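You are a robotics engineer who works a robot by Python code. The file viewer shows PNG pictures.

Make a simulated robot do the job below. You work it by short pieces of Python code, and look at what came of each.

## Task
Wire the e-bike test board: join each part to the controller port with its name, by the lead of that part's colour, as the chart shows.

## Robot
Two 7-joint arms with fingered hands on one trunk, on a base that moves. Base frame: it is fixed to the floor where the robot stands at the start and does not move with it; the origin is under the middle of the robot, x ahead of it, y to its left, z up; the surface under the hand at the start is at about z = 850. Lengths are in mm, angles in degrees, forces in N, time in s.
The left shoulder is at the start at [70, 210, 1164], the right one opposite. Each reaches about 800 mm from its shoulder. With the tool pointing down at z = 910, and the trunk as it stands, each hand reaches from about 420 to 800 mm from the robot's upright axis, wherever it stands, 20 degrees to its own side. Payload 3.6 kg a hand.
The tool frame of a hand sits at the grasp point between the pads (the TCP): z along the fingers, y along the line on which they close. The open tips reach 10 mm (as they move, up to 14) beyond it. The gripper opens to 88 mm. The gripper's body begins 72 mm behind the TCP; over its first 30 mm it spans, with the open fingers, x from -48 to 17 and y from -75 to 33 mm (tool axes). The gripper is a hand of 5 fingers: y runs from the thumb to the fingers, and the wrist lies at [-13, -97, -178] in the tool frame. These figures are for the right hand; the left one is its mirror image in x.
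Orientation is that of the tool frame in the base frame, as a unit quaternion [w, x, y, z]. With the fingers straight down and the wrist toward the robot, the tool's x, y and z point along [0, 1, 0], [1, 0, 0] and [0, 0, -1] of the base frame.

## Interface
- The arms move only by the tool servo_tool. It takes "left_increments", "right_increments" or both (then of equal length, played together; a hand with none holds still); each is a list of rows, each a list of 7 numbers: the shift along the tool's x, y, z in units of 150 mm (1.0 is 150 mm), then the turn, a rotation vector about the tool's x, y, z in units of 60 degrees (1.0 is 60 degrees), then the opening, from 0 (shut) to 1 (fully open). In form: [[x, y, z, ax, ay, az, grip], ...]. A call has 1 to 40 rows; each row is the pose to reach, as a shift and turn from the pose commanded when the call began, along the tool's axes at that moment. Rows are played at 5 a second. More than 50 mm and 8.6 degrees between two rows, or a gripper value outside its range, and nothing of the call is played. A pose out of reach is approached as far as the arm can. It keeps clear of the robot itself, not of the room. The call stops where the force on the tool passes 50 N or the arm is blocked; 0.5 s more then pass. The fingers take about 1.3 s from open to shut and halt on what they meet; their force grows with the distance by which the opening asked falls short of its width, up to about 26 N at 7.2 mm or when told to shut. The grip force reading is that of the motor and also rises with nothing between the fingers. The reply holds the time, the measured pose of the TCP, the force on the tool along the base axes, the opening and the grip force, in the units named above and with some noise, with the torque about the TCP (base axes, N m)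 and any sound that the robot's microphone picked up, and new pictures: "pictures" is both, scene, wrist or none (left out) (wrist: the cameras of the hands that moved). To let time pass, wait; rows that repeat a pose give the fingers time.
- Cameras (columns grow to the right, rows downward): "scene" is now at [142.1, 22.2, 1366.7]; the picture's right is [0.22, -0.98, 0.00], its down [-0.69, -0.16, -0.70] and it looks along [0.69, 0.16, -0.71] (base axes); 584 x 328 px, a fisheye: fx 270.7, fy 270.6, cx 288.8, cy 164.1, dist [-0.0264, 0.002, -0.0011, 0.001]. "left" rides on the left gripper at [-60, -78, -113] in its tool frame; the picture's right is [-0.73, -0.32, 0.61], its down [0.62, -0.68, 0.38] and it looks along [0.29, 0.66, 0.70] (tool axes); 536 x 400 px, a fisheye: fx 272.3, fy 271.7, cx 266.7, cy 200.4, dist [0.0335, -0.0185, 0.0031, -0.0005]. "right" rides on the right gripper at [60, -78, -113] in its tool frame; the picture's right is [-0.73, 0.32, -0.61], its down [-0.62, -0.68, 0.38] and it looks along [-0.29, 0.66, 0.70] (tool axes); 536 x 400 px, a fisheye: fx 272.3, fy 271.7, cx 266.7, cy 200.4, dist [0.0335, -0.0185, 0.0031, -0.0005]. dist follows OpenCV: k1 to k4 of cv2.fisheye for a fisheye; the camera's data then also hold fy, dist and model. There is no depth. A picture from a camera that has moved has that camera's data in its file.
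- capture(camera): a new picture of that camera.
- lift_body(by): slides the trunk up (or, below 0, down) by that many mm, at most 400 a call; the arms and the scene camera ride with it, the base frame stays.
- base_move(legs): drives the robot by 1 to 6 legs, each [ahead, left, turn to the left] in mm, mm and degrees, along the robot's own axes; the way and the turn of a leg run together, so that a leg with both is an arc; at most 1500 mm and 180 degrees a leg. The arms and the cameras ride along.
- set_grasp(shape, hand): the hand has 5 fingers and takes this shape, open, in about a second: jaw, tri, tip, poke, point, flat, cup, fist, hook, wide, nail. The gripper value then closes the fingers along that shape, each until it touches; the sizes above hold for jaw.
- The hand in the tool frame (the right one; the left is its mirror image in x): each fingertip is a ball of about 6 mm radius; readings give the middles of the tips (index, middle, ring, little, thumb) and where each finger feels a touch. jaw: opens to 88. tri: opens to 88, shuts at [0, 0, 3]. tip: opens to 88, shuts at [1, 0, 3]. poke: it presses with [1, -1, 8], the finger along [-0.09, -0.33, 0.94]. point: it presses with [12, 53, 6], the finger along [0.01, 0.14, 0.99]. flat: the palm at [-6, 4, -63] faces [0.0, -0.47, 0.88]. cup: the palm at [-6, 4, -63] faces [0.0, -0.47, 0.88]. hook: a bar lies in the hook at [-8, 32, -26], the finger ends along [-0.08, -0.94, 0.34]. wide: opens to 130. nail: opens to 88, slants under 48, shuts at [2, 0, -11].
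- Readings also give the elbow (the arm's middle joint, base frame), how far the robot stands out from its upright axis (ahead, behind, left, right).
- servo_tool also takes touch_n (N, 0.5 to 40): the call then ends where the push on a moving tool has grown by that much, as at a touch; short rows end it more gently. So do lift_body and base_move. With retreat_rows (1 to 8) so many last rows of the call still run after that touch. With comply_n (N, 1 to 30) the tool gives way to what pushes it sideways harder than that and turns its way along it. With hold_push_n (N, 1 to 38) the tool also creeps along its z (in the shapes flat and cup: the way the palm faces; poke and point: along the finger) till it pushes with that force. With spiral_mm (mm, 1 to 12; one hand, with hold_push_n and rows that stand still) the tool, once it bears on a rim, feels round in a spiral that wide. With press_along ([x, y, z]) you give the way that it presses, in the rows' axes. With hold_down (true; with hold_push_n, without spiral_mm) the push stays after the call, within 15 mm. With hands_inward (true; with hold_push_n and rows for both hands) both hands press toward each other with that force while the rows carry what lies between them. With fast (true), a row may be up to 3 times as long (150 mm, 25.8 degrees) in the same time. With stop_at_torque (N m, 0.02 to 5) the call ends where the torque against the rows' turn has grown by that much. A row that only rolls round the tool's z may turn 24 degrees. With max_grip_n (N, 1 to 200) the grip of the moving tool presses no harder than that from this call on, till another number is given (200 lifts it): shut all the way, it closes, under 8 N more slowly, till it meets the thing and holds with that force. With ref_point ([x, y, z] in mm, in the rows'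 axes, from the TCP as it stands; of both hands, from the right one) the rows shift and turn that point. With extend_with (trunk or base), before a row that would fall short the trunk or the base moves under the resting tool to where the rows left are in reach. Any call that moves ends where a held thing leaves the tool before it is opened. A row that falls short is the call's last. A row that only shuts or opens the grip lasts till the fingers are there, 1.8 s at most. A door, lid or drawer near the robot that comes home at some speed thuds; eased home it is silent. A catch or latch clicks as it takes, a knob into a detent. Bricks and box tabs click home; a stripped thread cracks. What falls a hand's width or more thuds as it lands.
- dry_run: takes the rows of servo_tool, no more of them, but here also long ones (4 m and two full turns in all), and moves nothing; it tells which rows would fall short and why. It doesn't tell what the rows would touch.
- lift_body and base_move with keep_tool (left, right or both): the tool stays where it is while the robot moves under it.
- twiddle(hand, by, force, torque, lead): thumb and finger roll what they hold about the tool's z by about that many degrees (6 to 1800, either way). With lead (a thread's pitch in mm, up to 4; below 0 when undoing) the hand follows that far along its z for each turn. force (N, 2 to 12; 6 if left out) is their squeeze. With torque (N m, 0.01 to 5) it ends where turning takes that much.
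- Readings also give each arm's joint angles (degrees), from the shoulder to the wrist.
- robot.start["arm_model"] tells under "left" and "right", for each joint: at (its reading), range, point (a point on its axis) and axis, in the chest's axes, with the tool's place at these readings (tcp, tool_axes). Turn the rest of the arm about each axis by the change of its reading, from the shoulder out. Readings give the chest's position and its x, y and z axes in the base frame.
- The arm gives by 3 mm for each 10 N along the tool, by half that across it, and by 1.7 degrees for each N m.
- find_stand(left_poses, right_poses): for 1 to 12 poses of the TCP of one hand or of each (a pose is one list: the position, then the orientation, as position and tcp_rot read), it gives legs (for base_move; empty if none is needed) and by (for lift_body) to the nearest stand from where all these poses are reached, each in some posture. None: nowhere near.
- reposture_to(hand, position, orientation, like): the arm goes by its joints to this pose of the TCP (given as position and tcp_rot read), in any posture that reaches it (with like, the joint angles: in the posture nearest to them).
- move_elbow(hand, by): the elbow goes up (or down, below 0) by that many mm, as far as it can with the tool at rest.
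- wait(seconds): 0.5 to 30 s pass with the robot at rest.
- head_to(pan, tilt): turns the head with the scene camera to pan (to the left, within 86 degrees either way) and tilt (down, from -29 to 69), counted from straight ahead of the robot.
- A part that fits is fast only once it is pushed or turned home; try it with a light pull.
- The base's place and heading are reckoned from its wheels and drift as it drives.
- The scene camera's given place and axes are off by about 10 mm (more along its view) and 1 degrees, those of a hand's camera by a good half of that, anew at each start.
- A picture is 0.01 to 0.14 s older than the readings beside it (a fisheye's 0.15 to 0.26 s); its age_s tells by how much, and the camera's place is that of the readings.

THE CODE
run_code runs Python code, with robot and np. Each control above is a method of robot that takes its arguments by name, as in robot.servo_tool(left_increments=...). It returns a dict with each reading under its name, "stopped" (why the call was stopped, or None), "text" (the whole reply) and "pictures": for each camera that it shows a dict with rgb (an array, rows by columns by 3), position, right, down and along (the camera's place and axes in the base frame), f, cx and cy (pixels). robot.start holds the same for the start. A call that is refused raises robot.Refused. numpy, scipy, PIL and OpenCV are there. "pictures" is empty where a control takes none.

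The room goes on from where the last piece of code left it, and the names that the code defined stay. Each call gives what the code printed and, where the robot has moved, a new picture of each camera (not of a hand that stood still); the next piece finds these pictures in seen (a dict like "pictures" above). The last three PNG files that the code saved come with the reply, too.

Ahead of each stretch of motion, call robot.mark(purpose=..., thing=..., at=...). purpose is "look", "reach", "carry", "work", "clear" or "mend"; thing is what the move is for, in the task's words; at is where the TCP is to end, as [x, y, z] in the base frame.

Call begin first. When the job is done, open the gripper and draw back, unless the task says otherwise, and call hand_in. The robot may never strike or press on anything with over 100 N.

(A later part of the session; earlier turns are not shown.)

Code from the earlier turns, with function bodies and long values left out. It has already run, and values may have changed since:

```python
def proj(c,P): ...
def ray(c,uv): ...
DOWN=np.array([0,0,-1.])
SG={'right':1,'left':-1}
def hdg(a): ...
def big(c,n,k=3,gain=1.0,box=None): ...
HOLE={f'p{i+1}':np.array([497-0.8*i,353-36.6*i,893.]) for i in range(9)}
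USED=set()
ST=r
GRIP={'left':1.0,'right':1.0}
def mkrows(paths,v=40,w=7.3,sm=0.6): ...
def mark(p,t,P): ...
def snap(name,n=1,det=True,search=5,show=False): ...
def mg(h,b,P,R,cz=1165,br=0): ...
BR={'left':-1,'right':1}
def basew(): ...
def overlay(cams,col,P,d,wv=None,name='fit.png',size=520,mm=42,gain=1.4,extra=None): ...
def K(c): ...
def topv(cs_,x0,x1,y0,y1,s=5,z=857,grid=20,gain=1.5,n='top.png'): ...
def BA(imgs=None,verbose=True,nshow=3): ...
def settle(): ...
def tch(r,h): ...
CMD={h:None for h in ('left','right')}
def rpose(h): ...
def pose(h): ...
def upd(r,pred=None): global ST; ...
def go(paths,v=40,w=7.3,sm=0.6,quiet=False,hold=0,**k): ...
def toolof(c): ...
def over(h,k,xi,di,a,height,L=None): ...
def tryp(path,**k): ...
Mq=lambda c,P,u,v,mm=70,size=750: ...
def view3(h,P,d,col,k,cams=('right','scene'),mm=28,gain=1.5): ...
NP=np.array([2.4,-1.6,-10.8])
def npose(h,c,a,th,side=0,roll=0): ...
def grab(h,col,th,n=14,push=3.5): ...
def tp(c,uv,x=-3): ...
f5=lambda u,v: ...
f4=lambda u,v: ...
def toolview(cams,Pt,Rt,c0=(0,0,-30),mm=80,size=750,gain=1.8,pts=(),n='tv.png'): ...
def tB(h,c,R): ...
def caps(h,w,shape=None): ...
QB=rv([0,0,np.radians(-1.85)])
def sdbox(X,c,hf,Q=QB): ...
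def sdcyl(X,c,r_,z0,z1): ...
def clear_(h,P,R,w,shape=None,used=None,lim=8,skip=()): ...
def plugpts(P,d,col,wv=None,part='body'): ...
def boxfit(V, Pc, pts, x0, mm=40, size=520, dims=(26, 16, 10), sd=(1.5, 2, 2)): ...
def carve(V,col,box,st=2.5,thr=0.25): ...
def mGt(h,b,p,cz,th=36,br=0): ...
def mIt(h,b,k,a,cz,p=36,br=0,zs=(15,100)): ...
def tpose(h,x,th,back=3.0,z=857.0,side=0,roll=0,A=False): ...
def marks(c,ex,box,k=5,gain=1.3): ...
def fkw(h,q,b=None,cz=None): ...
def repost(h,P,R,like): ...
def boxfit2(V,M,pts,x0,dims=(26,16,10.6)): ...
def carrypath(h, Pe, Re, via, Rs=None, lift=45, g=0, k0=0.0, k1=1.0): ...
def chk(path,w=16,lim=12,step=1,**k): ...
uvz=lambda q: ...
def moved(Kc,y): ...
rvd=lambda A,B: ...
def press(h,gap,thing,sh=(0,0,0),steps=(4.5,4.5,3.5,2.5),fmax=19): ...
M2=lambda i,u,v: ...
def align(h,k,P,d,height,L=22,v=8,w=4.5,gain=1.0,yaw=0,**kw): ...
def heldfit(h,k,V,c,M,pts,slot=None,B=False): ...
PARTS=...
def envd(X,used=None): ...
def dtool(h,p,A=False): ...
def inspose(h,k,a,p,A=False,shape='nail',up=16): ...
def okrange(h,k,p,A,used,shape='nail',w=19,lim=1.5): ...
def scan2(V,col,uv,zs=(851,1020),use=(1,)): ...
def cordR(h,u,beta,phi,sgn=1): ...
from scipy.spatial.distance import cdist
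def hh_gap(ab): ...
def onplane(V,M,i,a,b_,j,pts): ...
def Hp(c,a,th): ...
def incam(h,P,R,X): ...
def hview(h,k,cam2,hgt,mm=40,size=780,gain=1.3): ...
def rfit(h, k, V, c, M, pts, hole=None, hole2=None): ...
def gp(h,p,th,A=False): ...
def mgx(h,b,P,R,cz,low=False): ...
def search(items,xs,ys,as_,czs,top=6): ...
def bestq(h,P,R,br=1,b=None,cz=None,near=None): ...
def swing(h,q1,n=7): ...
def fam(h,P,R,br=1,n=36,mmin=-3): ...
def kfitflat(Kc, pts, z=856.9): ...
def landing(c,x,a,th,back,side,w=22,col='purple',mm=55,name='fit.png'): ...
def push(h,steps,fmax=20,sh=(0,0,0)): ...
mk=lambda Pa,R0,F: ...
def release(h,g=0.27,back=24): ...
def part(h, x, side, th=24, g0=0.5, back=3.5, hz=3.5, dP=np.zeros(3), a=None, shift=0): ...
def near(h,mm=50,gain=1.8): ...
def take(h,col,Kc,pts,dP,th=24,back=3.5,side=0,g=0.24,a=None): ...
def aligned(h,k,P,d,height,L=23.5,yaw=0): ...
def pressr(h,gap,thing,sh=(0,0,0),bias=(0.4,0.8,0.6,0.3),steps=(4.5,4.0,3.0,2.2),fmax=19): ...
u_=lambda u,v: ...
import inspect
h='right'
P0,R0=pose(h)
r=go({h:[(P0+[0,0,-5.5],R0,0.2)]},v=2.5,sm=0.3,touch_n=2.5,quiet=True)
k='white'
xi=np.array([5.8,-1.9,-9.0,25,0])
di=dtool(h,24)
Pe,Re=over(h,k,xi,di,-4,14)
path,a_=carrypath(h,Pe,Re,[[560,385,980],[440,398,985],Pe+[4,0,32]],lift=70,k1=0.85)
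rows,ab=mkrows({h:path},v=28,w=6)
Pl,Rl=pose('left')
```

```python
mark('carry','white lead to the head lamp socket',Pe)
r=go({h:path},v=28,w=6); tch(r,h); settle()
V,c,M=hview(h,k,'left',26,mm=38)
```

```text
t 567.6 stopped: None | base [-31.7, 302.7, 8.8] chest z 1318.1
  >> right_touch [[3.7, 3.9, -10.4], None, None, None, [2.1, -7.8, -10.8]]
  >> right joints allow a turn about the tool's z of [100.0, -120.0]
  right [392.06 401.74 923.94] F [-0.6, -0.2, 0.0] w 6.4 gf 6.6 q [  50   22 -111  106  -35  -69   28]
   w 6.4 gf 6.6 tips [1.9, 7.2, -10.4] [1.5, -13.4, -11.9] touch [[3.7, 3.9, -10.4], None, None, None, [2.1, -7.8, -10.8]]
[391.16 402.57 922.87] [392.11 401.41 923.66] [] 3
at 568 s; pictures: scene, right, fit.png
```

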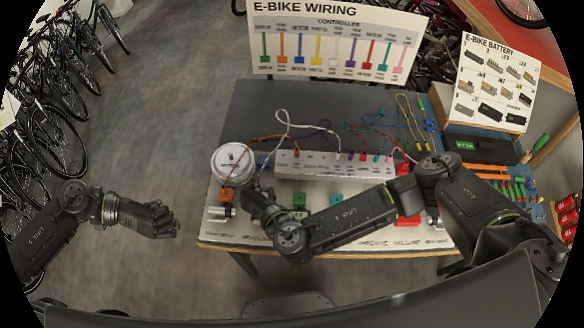

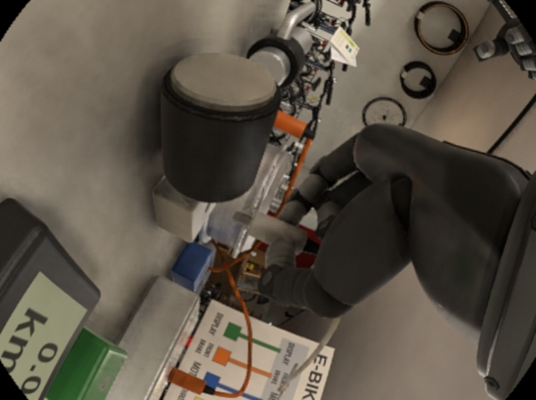

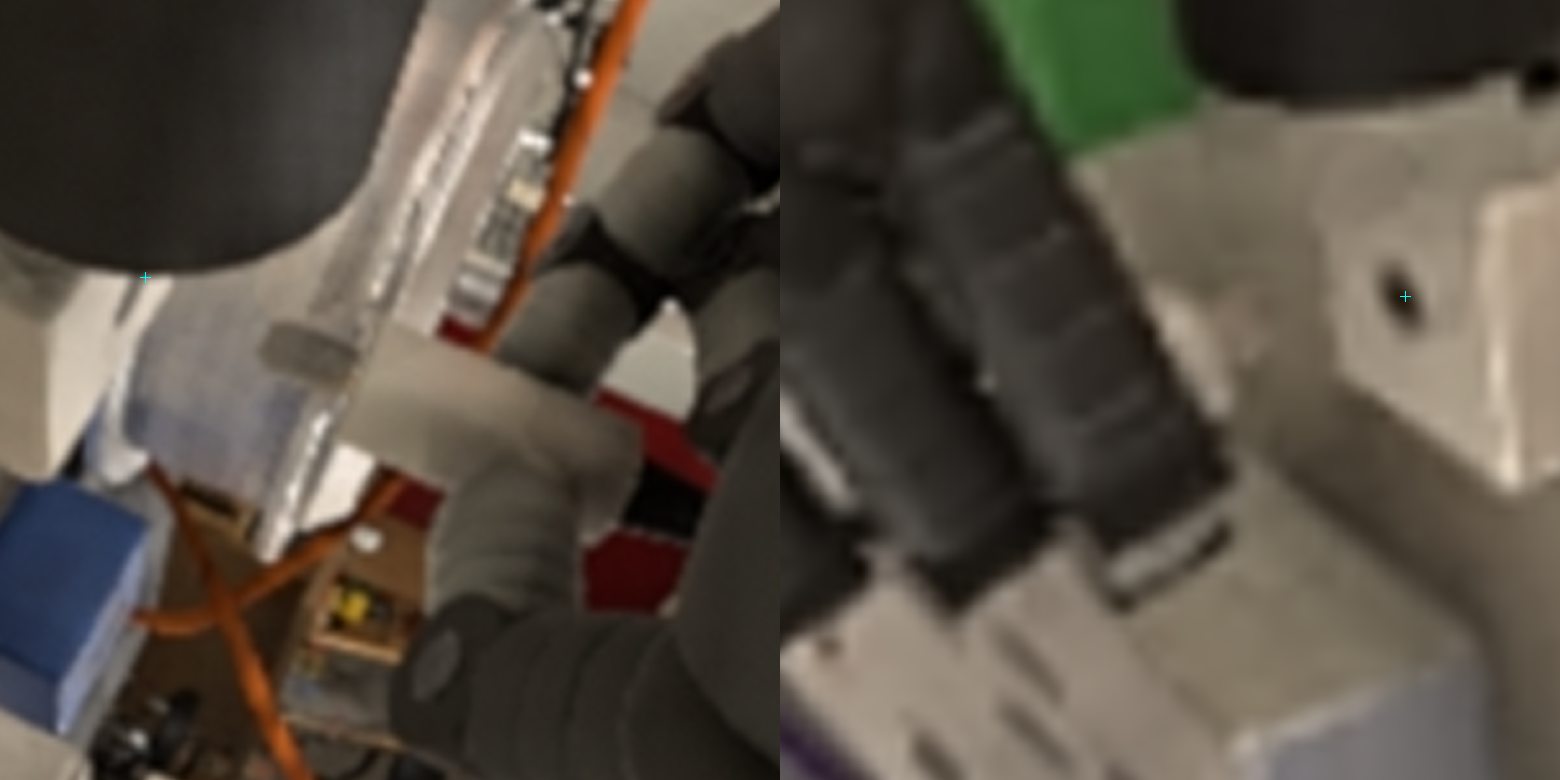

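```python
overlay([V[0]],None,HOLE[k],DOWN,mm=22,size=700,gain=1.5,extra=[HOLE[k]-[0,0,0.6]],name='a.png')
overlay([V[1]],None,HOLE[k]+[0,0,14],DOWN,mm=26,size=700,gain=1.4,extra=[HOLE[k]-[0,0,0.6]],name='b.png')
print(HOLE[k],V[0]['position'],V[1]['position']); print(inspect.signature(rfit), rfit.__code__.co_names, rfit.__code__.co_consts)
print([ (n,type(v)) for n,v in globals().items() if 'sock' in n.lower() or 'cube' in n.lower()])
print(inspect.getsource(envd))
```

```text
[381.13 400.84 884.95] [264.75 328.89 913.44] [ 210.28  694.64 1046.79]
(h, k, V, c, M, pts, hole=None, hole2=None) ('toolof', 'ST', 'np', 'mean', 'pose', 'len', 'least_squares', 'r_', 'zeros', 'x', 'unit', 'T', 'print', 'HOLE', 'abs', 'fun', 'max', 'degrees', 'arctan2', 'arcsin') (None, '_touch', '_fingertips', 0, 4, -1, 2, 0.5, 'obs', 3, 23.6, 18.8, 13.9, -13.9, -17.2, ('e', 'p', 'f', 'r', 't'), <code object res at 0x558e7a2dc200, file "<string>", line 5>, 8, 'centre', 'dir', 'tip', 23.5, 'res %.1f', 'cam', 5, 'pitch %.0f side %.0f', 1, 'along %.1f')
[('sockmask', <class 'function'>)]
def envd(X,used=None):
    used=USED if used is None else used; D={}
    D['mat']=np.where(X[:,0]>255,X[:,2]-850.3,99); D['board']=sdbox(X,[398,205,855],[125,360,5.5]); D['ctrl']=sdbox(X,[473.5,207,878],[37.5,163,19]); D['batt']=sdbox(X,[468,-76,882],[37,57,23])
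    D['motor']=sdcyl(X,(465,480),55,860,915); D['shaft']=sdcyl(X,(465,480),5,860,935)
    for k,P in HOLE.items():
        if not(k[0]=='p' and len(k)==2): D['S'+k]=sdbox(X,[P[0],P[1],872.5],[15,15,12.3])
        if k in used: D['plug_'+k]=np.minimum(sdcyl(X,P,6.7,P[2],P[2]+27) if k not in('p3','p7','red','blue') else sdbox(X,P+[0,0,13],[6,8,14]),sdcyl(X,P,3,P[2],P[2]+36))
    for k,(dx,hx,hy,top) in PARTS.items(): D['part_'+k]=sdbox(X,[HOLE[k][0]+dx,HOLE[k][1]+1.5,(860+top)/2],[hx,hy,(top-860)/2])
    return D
at 568 s; pictures: a.png, b.png
```

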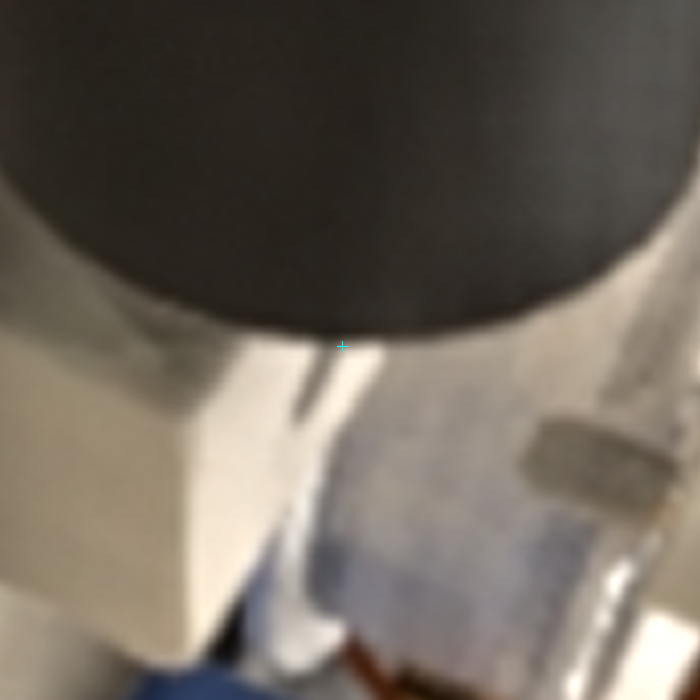

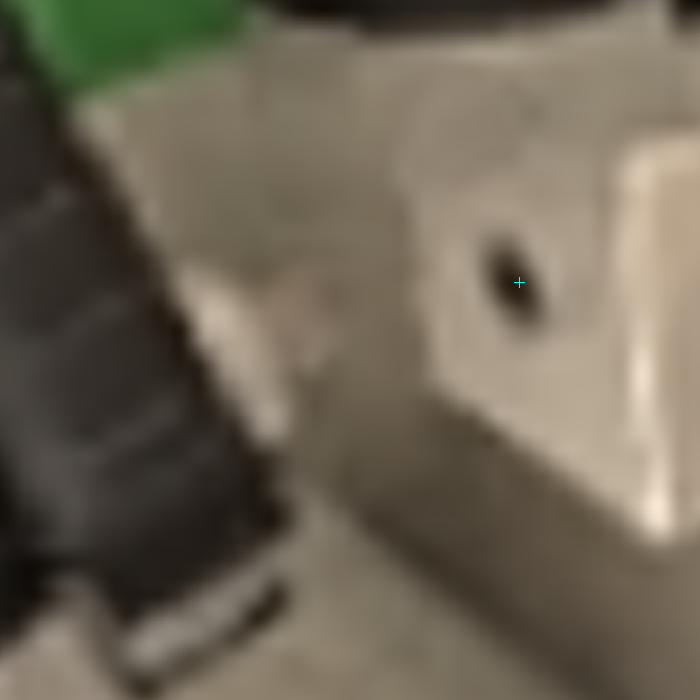

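```python
def cube(k,s=13): return [HOLE[k]+QB@[i*s,j*s,0] for i in (-1,1) for j in (-1,1)]
for s in (13,15):
    for X in cube(k,s):
        u0=proj(V[0],HOLE[k])[0]; kk=350/(22*V[0]['f']/np.linalg.norm(HOLE[k]-V[0]['position'])); Pq=HOLE[k]+[0,0,14]; u1=proj(V[1],Pq)[0]; k1=350/(26*V[1]['f']/np.linalg.norm(Pq-V[1]['position']))
        print(s,np.round(X,1),np.round((proj(V[0],X)[0]-u0)*kk+350),np.round((proj(V[1],X)[0]-u1)*k1+350))
```

```text
13 [367.7 388.3 884.9] [261. 382.] [403.  72.]
13 [368.6 414.3 884.9] [465.  79.] [592. 189.]
13 [393.7 387.4 884.9] [244. 609.] [438. 372.]
13 [394.5 413.4 884.9] [419. 325.] [623. 503.]
15 [365.7 386.3 884.9] [245. 388.] [386.  39.]
15 [366.6 416.3 884.9] [483.  37.] [605. 174.]
15 [395.6 385.4 884.9] [229. 648.] [427. 385.]
15 [396.6 415.3 884.9] [428. 322.] [640. 538.]
at 568 s; pictures: none, as the robot has not moved
```

```python
P,d=rfit(h,k,V,c,M,[(0,'e',260,344),(0,'f',361,381),(0,'r',618,482),(1,'f',1202,347),(1,'p',1245,328)],hole=(132,298),hole2=(1398,293))
Pt,Rt=toolof(c); overlay(V,'white',P,d,mm=38,size=700,gain=1.4,extra=[HOLE[k]])
```

```text
centre [-2.12  1.57 36.5 ] dir [-0.04 -0.09 -1.  ] tip [-3.04 -0.48 13.11] res 2.6 cam [-0.95  2.03  0.16] pitch 22 side -5 along 4.3
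at 568 s; pictures: fit.png
```

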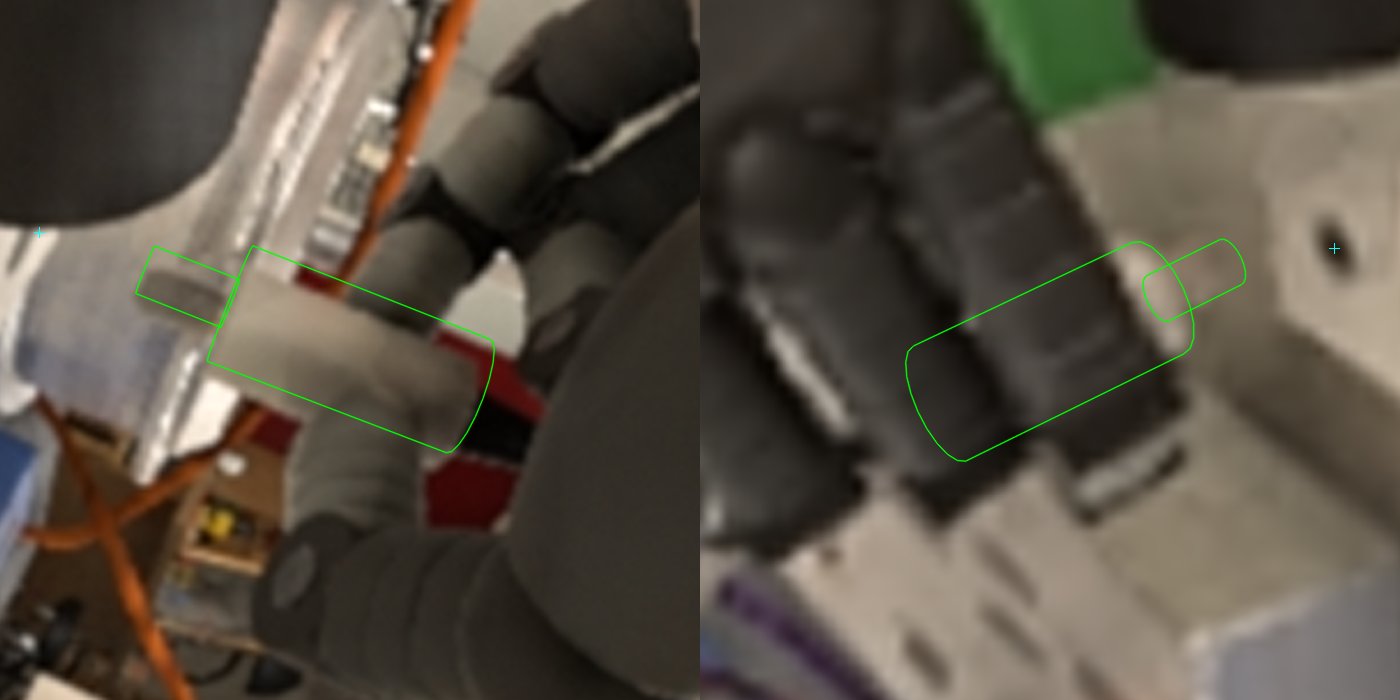

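```python
C1,d1=align(h,k,P,d,3,L=23.5,gain=0.8); settle()
V,c,M=hview(h,k,'left',20,mm=34)
```

```text
None F [-0.6, -1.1, -0.3] gf 6.7
[394.37 400.82 913.9 ] [394.18 400.17 913.82] [] 3
at 570 s; pictures: scene, right, fit.png
```

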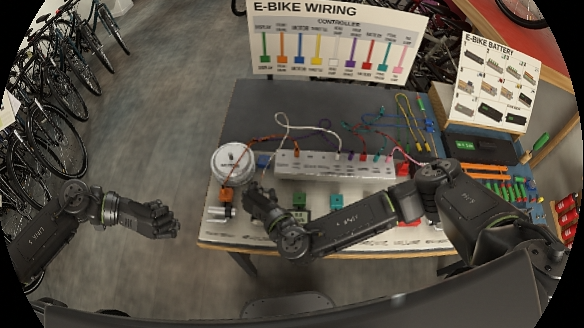

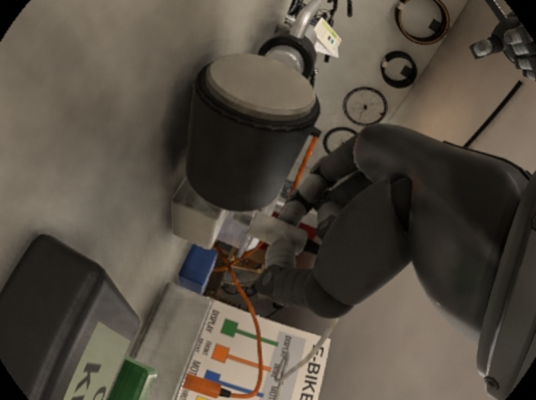

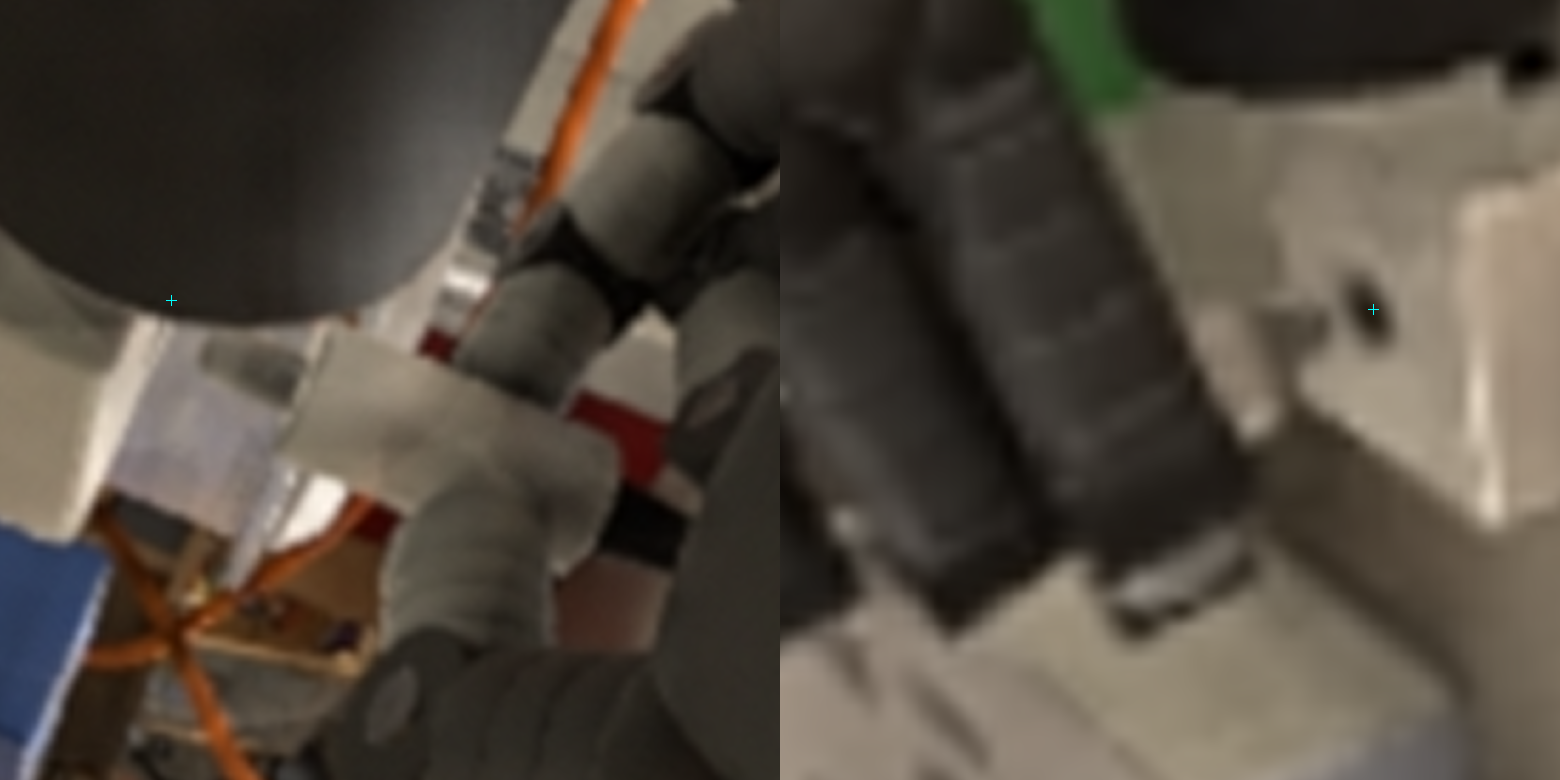

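```python
P,d=rfit(h,k,V,c,M,[(0,'e',200,352),(0,'f',306,389),(0,'r',593,503),(1,'e',1326,324),(1,'f',1243,364)],hole=(157,324),hole2=(1366,308))
P0,R0=pose(h); print(clear_(h,P0-[0,0,14],R0,6,lim=25)); print(V[0]['position'],PARTS)
overlay([V[0]],None,HOLE[k],DOWN,mm=16,size=600,gain=1.5,extra=[HOLE[k]-[0,0,0.6]],name='a.png')
```

```text
centre [ 1.03  0.01 27.11] dir [-0.03 -0.03 -1.  ] tip [ 0.4  -0.71  3.63] res 2.2 cam [-1.18  1.83  0.21] pitch 21 side -6 along 4.0
[(6.3, 'part_white', 'palm'), (9.8, 'Swhite', 'th1'), (11.3, 'board', 'cam'), (16.4, 'mat', 'cam'), (24.5, 'part_orange', 'idx3')]
[268.36 328.36 894.67] {'orange': (-48, 24, 34, 890), 'white': (-46, 20, 19, 898), 'green': (-50, 22, 29, 880), 'teal': (-48, 25, 25, 872), 'yellow': (-46, 16, 36, 891), 'pink': (-44, 15, 33, 885), 'purple': (-48, 24, 34, 890)}
at 570 s; pictures: a.png
```

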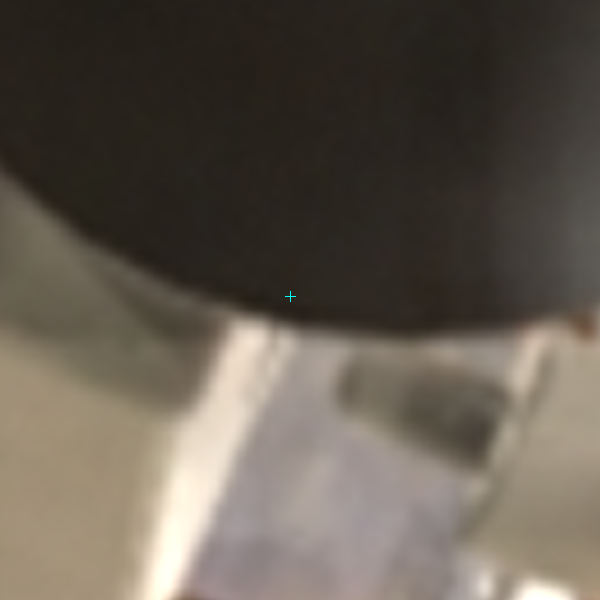

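```python
sn=pressr(h,3.6,'white plug into the head lamp socket',sh=(-0.5,0.9,0))
if sn: push(h,(2.2,),fmax=16)
V,c,M=view3(h,HOLE[k]+[0,0,14],DOWN,'white',k,cams=('left','scene'))
```

```text
step 0 [393.9 400.7 906.9] F [0.6 1.6 3.8] w 5.9 thumb [0.2, -10.2, -12.5]  
  step 1 [393.2 400.8 904.2] F [0.5 3.8 8.1] w 5.2 thumb [0.5, -11.1, -12.2]  
  step 2 [392.  399.7 901.3] F [ 0.2  0.9 10.9] w 5.7 thumb [-0.4, -11.0, -12.0]  
  step 3 [391.7 399.1 899.1] F [1.2 1.4 9. ] w 5.6 thumb [1.2, -11.2, -11.8] SNAP 
  push [393.1 399.7 896.9] F [-1.   1.2  9.8] w 5.6 thumb [0.2, -11.3, -11.8]  
   w 6.6 gf 14.1 tips [2.5, 7.6, -10.1] [0.5, -11.0, -11.9] touch [[3.8, 5.8, -9.9], None, None, None, [0.8, -7.0, -11.8]]
holes [0, 2, 6]
at 577 s; pictures: scene, right, fit.png
```

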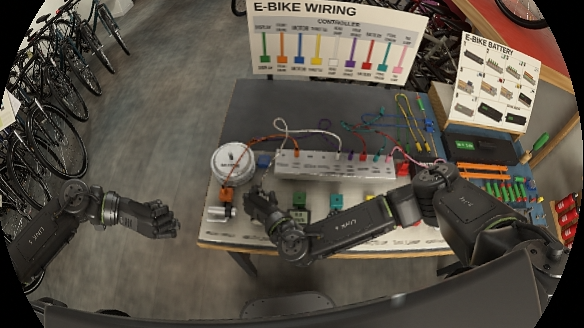

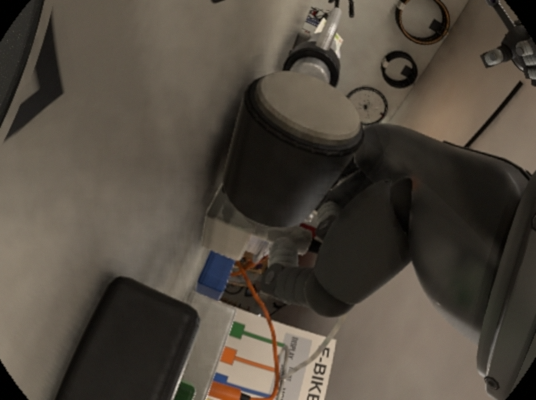

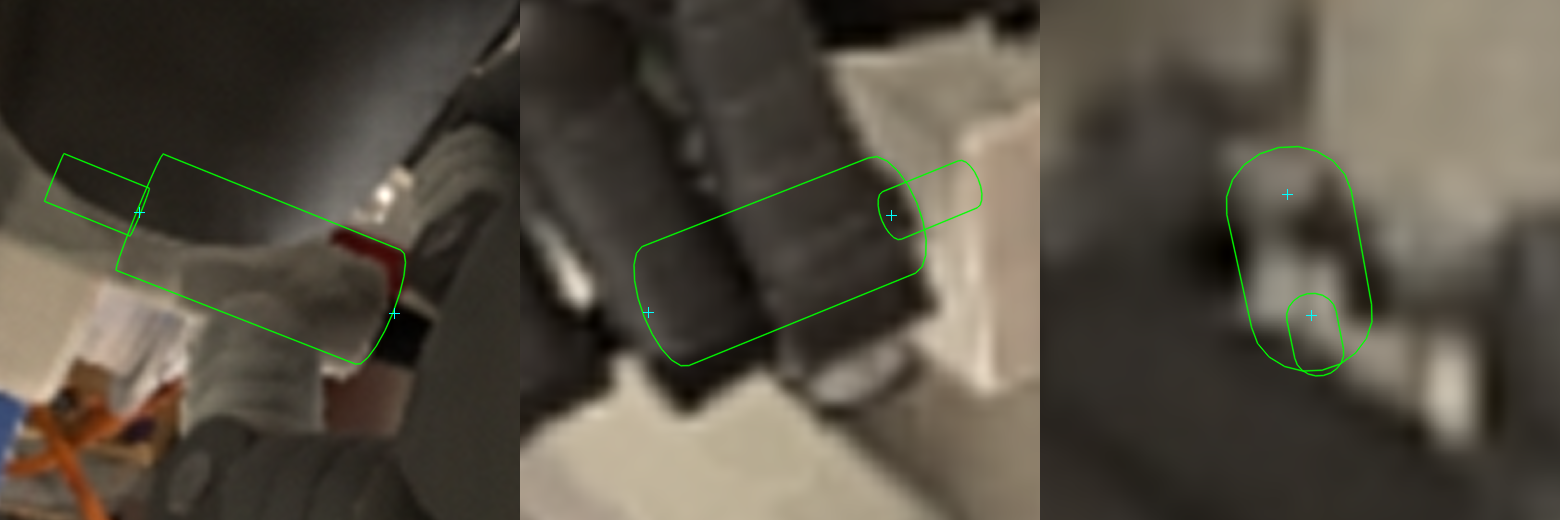

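```python
USED.add('white')
P0,R0=pose(h); P1=P0-R0[:,2]*24+[0,0,4]; P2=P0-R0[:,2]*38+[0,-10,60]
for Pq in (P0,P1,P2): print(clear_(h,Pq,R0,24,lim=10,skip=('plug_white',)))
release(h,0.27,24)
P0,R0=pose(h); P1=P0-R0[:,2]*24+[0,0,4]; P2=P0-R0[:,2]*38+[0,-10,60]
mark('clear','seated white plug',P2)
r=go({h:[(P1,R0,0.27),(P2,R0,0.27)]},v=16); settle()
s=snap('scene',6); o=snap('left',4); c=snap(h,2); BA(verbose=False)
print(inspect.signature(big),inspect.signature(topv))
overlay([K(s)],None,np.array([500,330,900.]),DOWN,mm=210,size=1000,gain=1.3,name='a.png')
overlay([K(o)],None,np.array([470,340,930.]),DOWN,mm=200,size=900,gain=1.3,name='b.png')
```

```text
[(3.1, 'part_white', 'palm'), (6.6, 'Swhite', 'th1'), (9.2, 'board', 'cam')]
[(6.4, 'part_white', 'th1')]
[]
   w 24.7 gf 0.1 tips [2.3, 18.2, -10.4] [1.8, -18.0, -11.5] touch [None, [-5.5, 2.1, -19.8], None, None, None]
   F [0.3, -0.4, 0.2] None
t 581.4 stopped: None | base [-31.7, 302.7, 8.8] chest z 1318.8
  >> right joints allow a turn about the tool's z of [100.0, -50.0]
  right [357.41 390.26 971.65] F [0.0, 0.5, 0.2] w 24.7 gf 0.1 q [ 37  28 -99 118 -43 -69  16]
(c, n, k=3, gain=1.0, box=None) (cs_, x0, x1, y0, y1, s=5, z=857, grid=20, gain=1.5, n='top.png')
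at 582 s; pictures: scene, right, a.png, b.png
```

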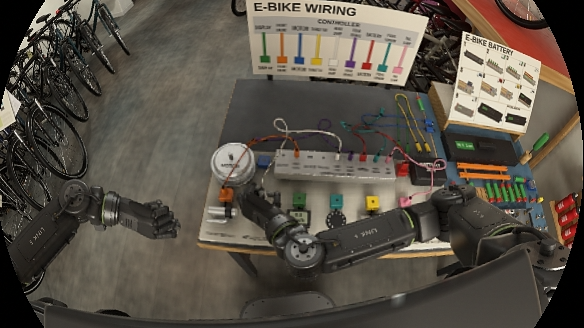

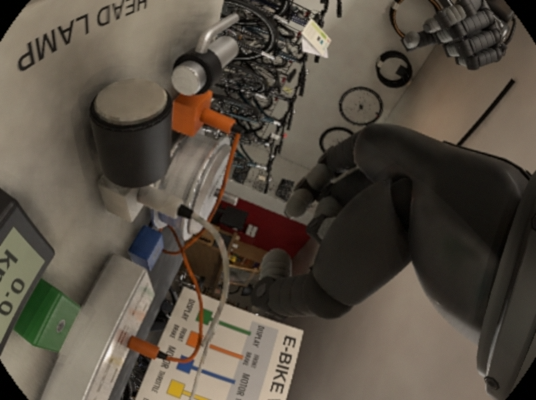

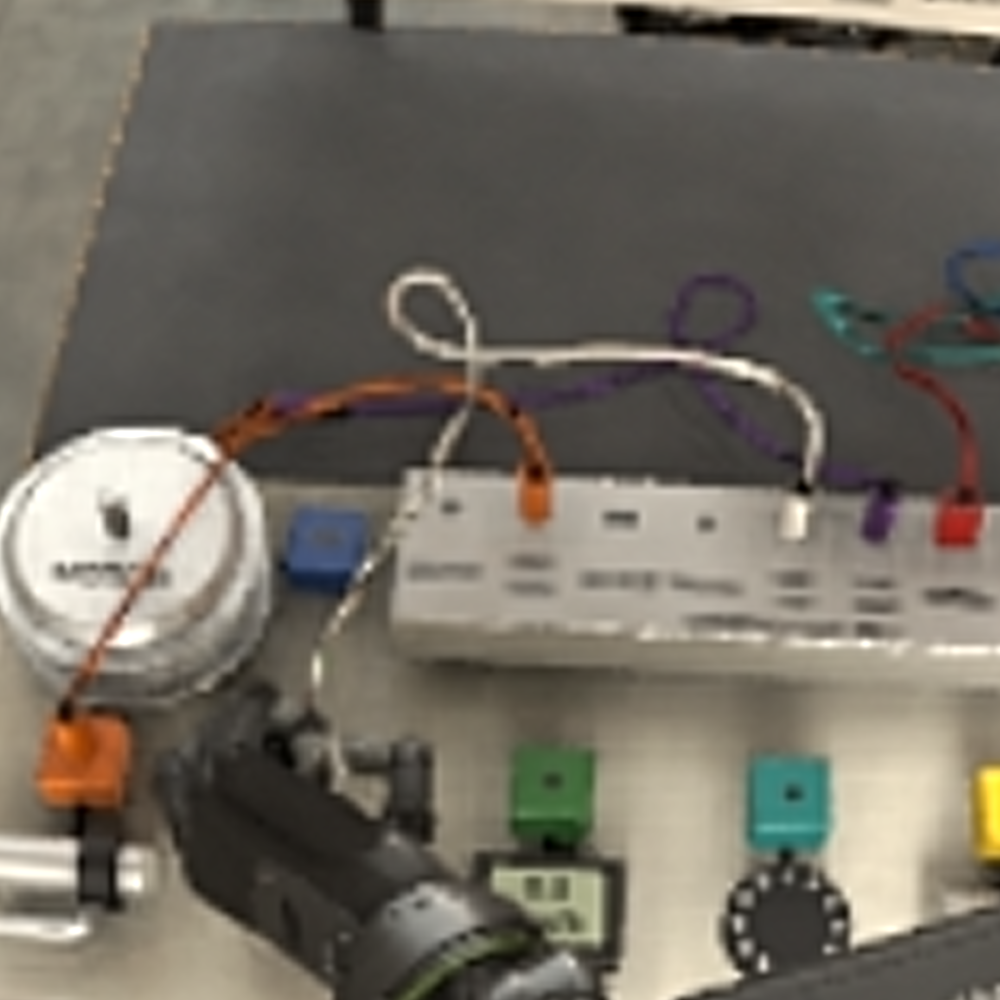

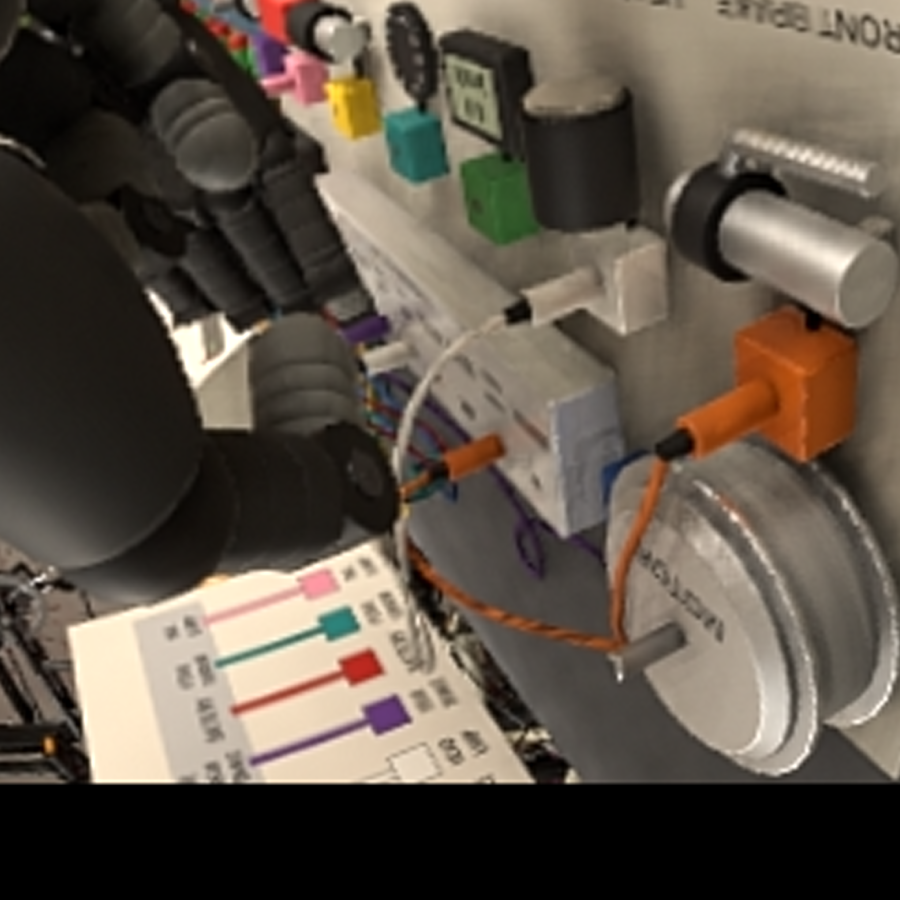

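```python
Ks,Ko,Kh=K(s),K(o),K(c)
Ms=lambda u,v:Mq(Ks,np.array([500,330,900.]),u,v,210,1000); Mo=lambda u,v:Mq(Ko,np.array([470,340,930.]),u,v,200,900)
def curve3(Ka,pa,Kb,pb):
    # for each pixel of camera a, the point of its ray that falls nearest to the polyline in camera b
    pb=np.array(pb); L=np.r_[0,np.cumsum(np.linalg.norm(np.diff(pb,axis=0),axis=1))]; t=np.linspace(0,L[-1],300); B=np.c_[np.interp(t,L,pb[:,0]),np.interp(t,L,pb[:,1])]
    for p in pa:
        d=ray(Ka,p); d=np.array(d).reshape(-1)[-3:]; X=Ka['position']+np.arange(150,900,2.)[:,None]*d; X=X[X[:,2]>848]; D=cdist(proj(Kb,X),B).min(1); i=D.argmin(); print(np.round(X[i]),round(D[i],1))
overlay([Kh],None,np.array([480,350,960.]),DOWN,mm=170,size=900,gain=1.5,name='c.png')
```

```text
at 582 s; pictures: c.png
```

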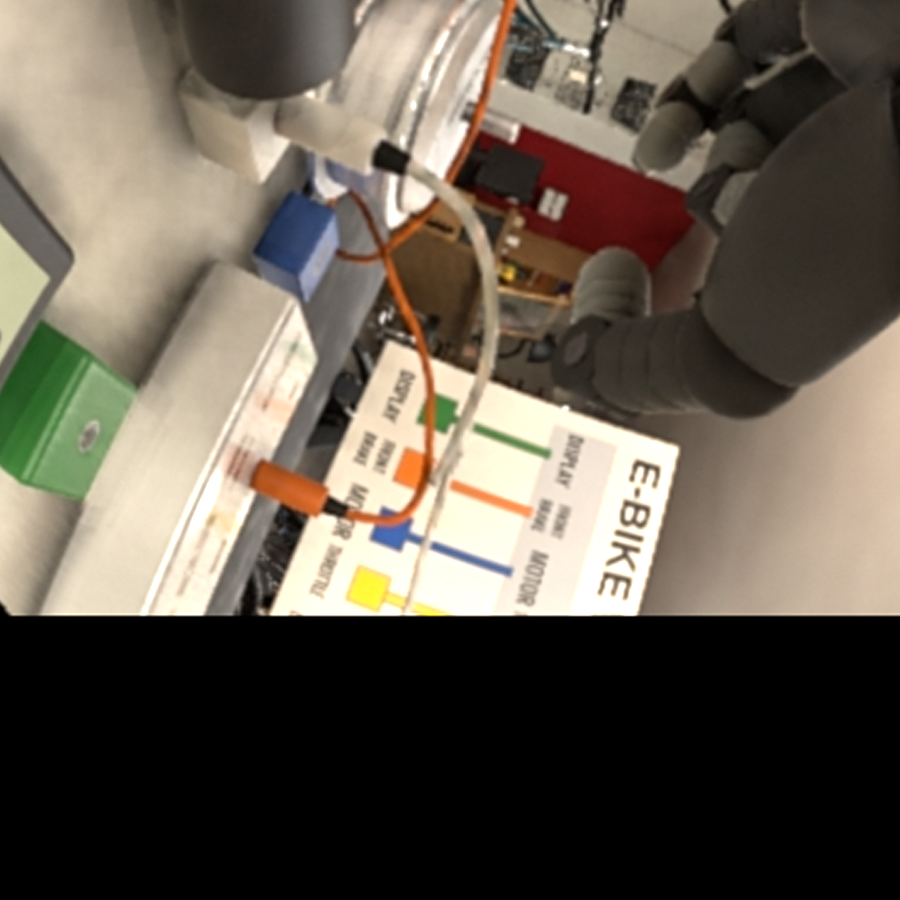

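```python
Mh=lambda u,v:Mq(Kh,np.array([480,350,960.]),u,v,170,900)
ws=[Ms(*p) for p in [(318,670),(365,560),(410,510),(440,450),(470,400),(475,355),(460,285),(425,270),(392,300),(420,345),(560,355),(680,355),(780,385),(818,430)]]
curve3(Ks,ws[:8],Kh,[Mh(*p) for p in [(410,170),(460,200),(490,270),(490,360),(460,430),(435,490),(460,455)]])
print('left'); curve3(Ks,ws[:10],Ko,[Mo(*p) for p in [(505,320),(440,360),(408,420),(400,500),(408,580),(432,670)]])
topv([Ks],500,720,150,520,s=3,z=857,n='top.png',gain=1.6)
```

```text
[394. 395. 942.] 0.9
[432. 379. 958.] 0.7
[453. 363. 961.] 0.6
[482. 353. 960.] 0.4
[505. 343. 962.] 0.5
[528. 342. 962.] 0.4
[562. 349. 965.] 0.2
[572. 364. 963.] 0.3
left
[392. 394. 946.] 0.2
[431. 379. 960.] 0.1
[454. 363. 959.] 0.3
[482. 353. 960.] 0.0
[507. 343. 959.] 0.1
[529. 342. 961.] 0.1
[566. 349. 961.] 0.2
[570. 364. 965.] 0.8
[551. 376. 968.] 0.3
[530. 364. 965.] 0.3
at 582 s; pictures: top.png
```

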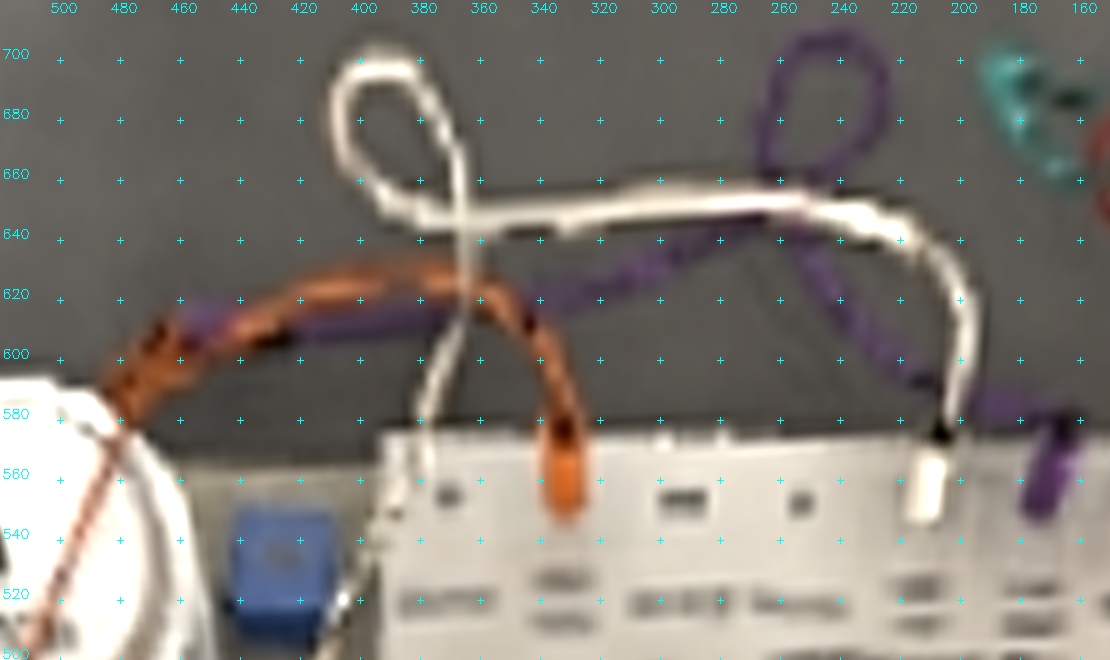

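```python
WC=np.array([[394,395,942],[432,379,958],[453,363,960],[482,353,960],[505,343,961],[528,342,962],[564,349,963],[571,364,964],[551,376,968],[530,364,965],[532,300,965],[532,250,965],[515,212,960]],float)
def densify(C,n=8): return np.vstack([np.linspace(a,b,n,endpoint=False) for a,b in zip(C,C[1:])]+[C[-1:]])
def cordgap(h,P,R,C,w=24,shape=None):
    X,r_,N=caps(h,w,shape); D=cdist(P+X@R.T,densify(C))-r_[:,None]-2; i=np.unravel_index(D.argmin(),D.shape); return round(D.min()),str(N[i[0]])
xP=np.array([611,446,856.8,96])
Ph,Rh=npose(h,np.r_[xP[:2],854.3+45]-3.5*hdg(xP[3]),xP[3],25)
path,a_=carrypath(h,Ph,Rh,[[440,410,1045],[580,445,1020],Ph+[0,4,50]],lift=25,g=0.26,k1=0.8); print(a_)
rows,ab=mkrows({h:path},v=36,w=7)
for P,R in ab[h]: print(np.round(P),round(mg(h,basew(),P,R,ST['chest position'][2],BR[h])),cordgap(h,P,R,WC),clear_(h,P,R,24,lim=15)[:2])
tryp({h:path},v=36,w=7); print(hh_gap({'right':ab['right'],'left':[pose('left')]*len(ab['right'])}))
print(cordgap(h,Ph-[0,0,45],Rh,WC),clear_(h,Ph-[0,0,45],Rh,24,lim=15))
```

```text
114.02595681243935
[358. 391. 974.] 11 (51, 'idx1') []
[360. 391. 988.] 6 (59, 'idx1') []
[ 371.  394. 1003.] 4 (66, 'th1') []
[ 386.  397. 1013.] 4 (67, 'th1') []
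[ 402.  401. 1023.] 4 (69, 'th1') []
[ 418.  405. 1032.] 4 (72, 'th1') []
[ 433.  408. 1040.] 4 (76, 'th2') []
[ 449.  412. 1043.] 7 (75, 'th2') []
[ 467.  417. 1040.] 12 (73, 'th2') []
[ 485.  421. 1037.] 16 (74, 'th2') []
[ 503.  426. 1034.] 20 (78, 'th2') []
[ 520.  430. 1031.] 24 (83, 'th2') []
[ 538.  435. 1027.] 28 (79, 'th1') []
[ 556.  439. 1024.] 31 (75, 'th2') []
[ 573.  443. 1020.] 35 (72, 'th2') []
[ 584.  445. 1008.] 37 (67, 'th2') []
[592. 446. 991.] 37 (60, 'th2') []
[601. 448. 968.] 35 (50, 'lit2') []
[610. 448. 938.] 31 (42, 'th3') []
[613. 447. 908.] 28 (18, 'wrist') []
[613. 445. 891.] 26 (1, 'wrist') []
[613. 445. 888.] 25 (-1, 'wrist') []
22 rows every row is in reach
[120, 117, 118, 122, 127, 138, 148, 141, 136, 136, 141, 151, 166, 184, 204, 221, 234, 249, 263, 268, 268, 268]
(-35, 'wrist') [(-2.4, 'mat', 'th1')]
at 582 s; pictures: scene
```

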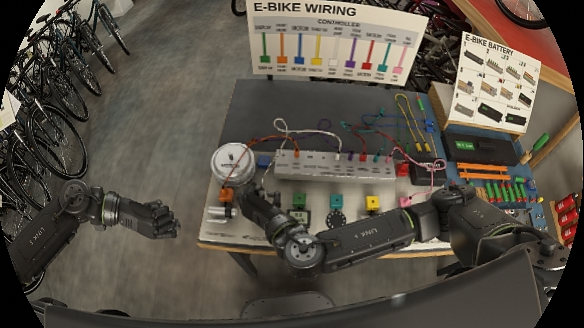

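```python
path,a_=carrypath(h,Ph,Rh,[[440,410,1012],[570,445,995],Ph+[-2,4,45]],lift=6,g=0.26,k1=0.8); path=path[1:]
rows,ab=mkrows({h:path},v=36,w=7); print(min(cordgap(h,P,R,WC)[0] for P,R in ab[h][:-3]),min(mg(h,basew(),P,R,ST['chest position'][2],BR[h]) for P,R in ab[h]))
if tryp({h:path},v=36,w=7):
    mark('reach','purple lead, free plug',Ph-[0,0,45]); r=go({h:path},v=36,w=7); settle()
    c=snap(h,2); s=snap('scene',3); BA(verbose=False); Kc=K(c); Pq=np.r_[xP[:3]]; overlay([Kc],None,Pq,DOWN,mm=70,size=800,gain=1.8,extra=[Pq]); M=lambda u,v:Mq(Kc,Pq,u,v,70,800); dP=pose(h)[0]-toolof(c)[0]; print(dP)
```

```text
40 6.150147123672866
21 rows every row is in reach
t 586.6 stopped: None | base [-31.7, 302.7, 8.8] chest z 1318.9
  >> right joints allow a turn about the tool's z of [30.0, -10.0]
  right [612.94 445.37 888.29] F [0.2, 0.4, 0.5] w 24.2 gf 0.1 q [ 48  -1 -51  40  29 -35  48]
[-1.42  1.75 -2.45]
at 587 s; pictures: scene, right, fit.png
```

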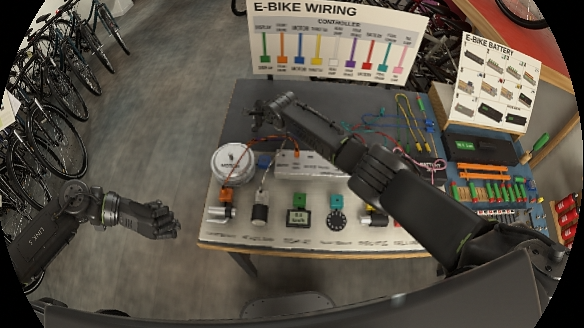

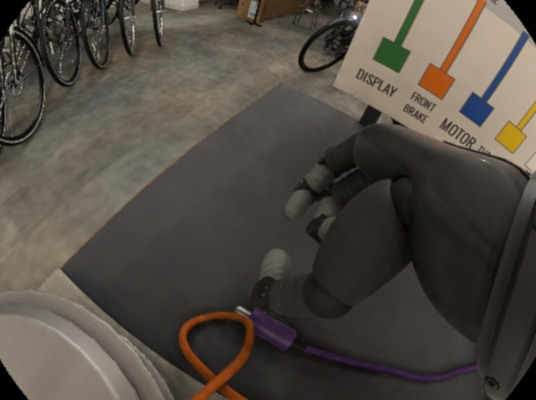

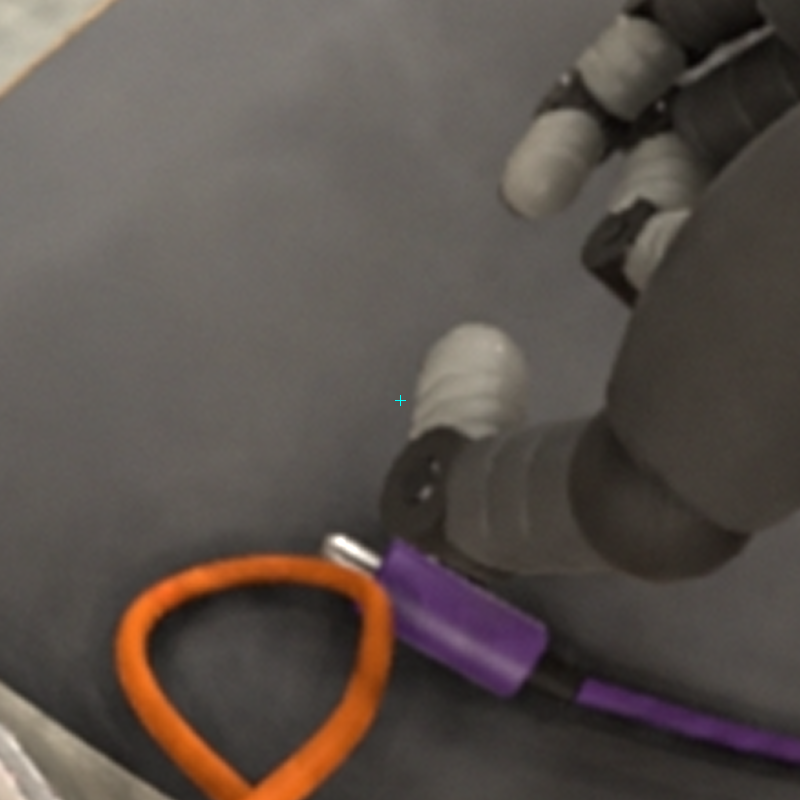

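```python
x,s1=kfitflat(Kc,[(23.8,M(328,543)),(14,M(376,574)),(-14,M(528,662)),(-21,M(580,690))]); print(x,s1)
Ks=K(s); topv([Ks],480,680,330,530,s=4,z=857,n='a.png',gain=1.6); topv([Kc],480,680,330,530,s=4,z=857,n='b.png',gain=1.8)
```

```text
[580.65 420.45 856.8   87.02] 1.0358197245183456
at 587 s; pictures: a.png, b.png
```

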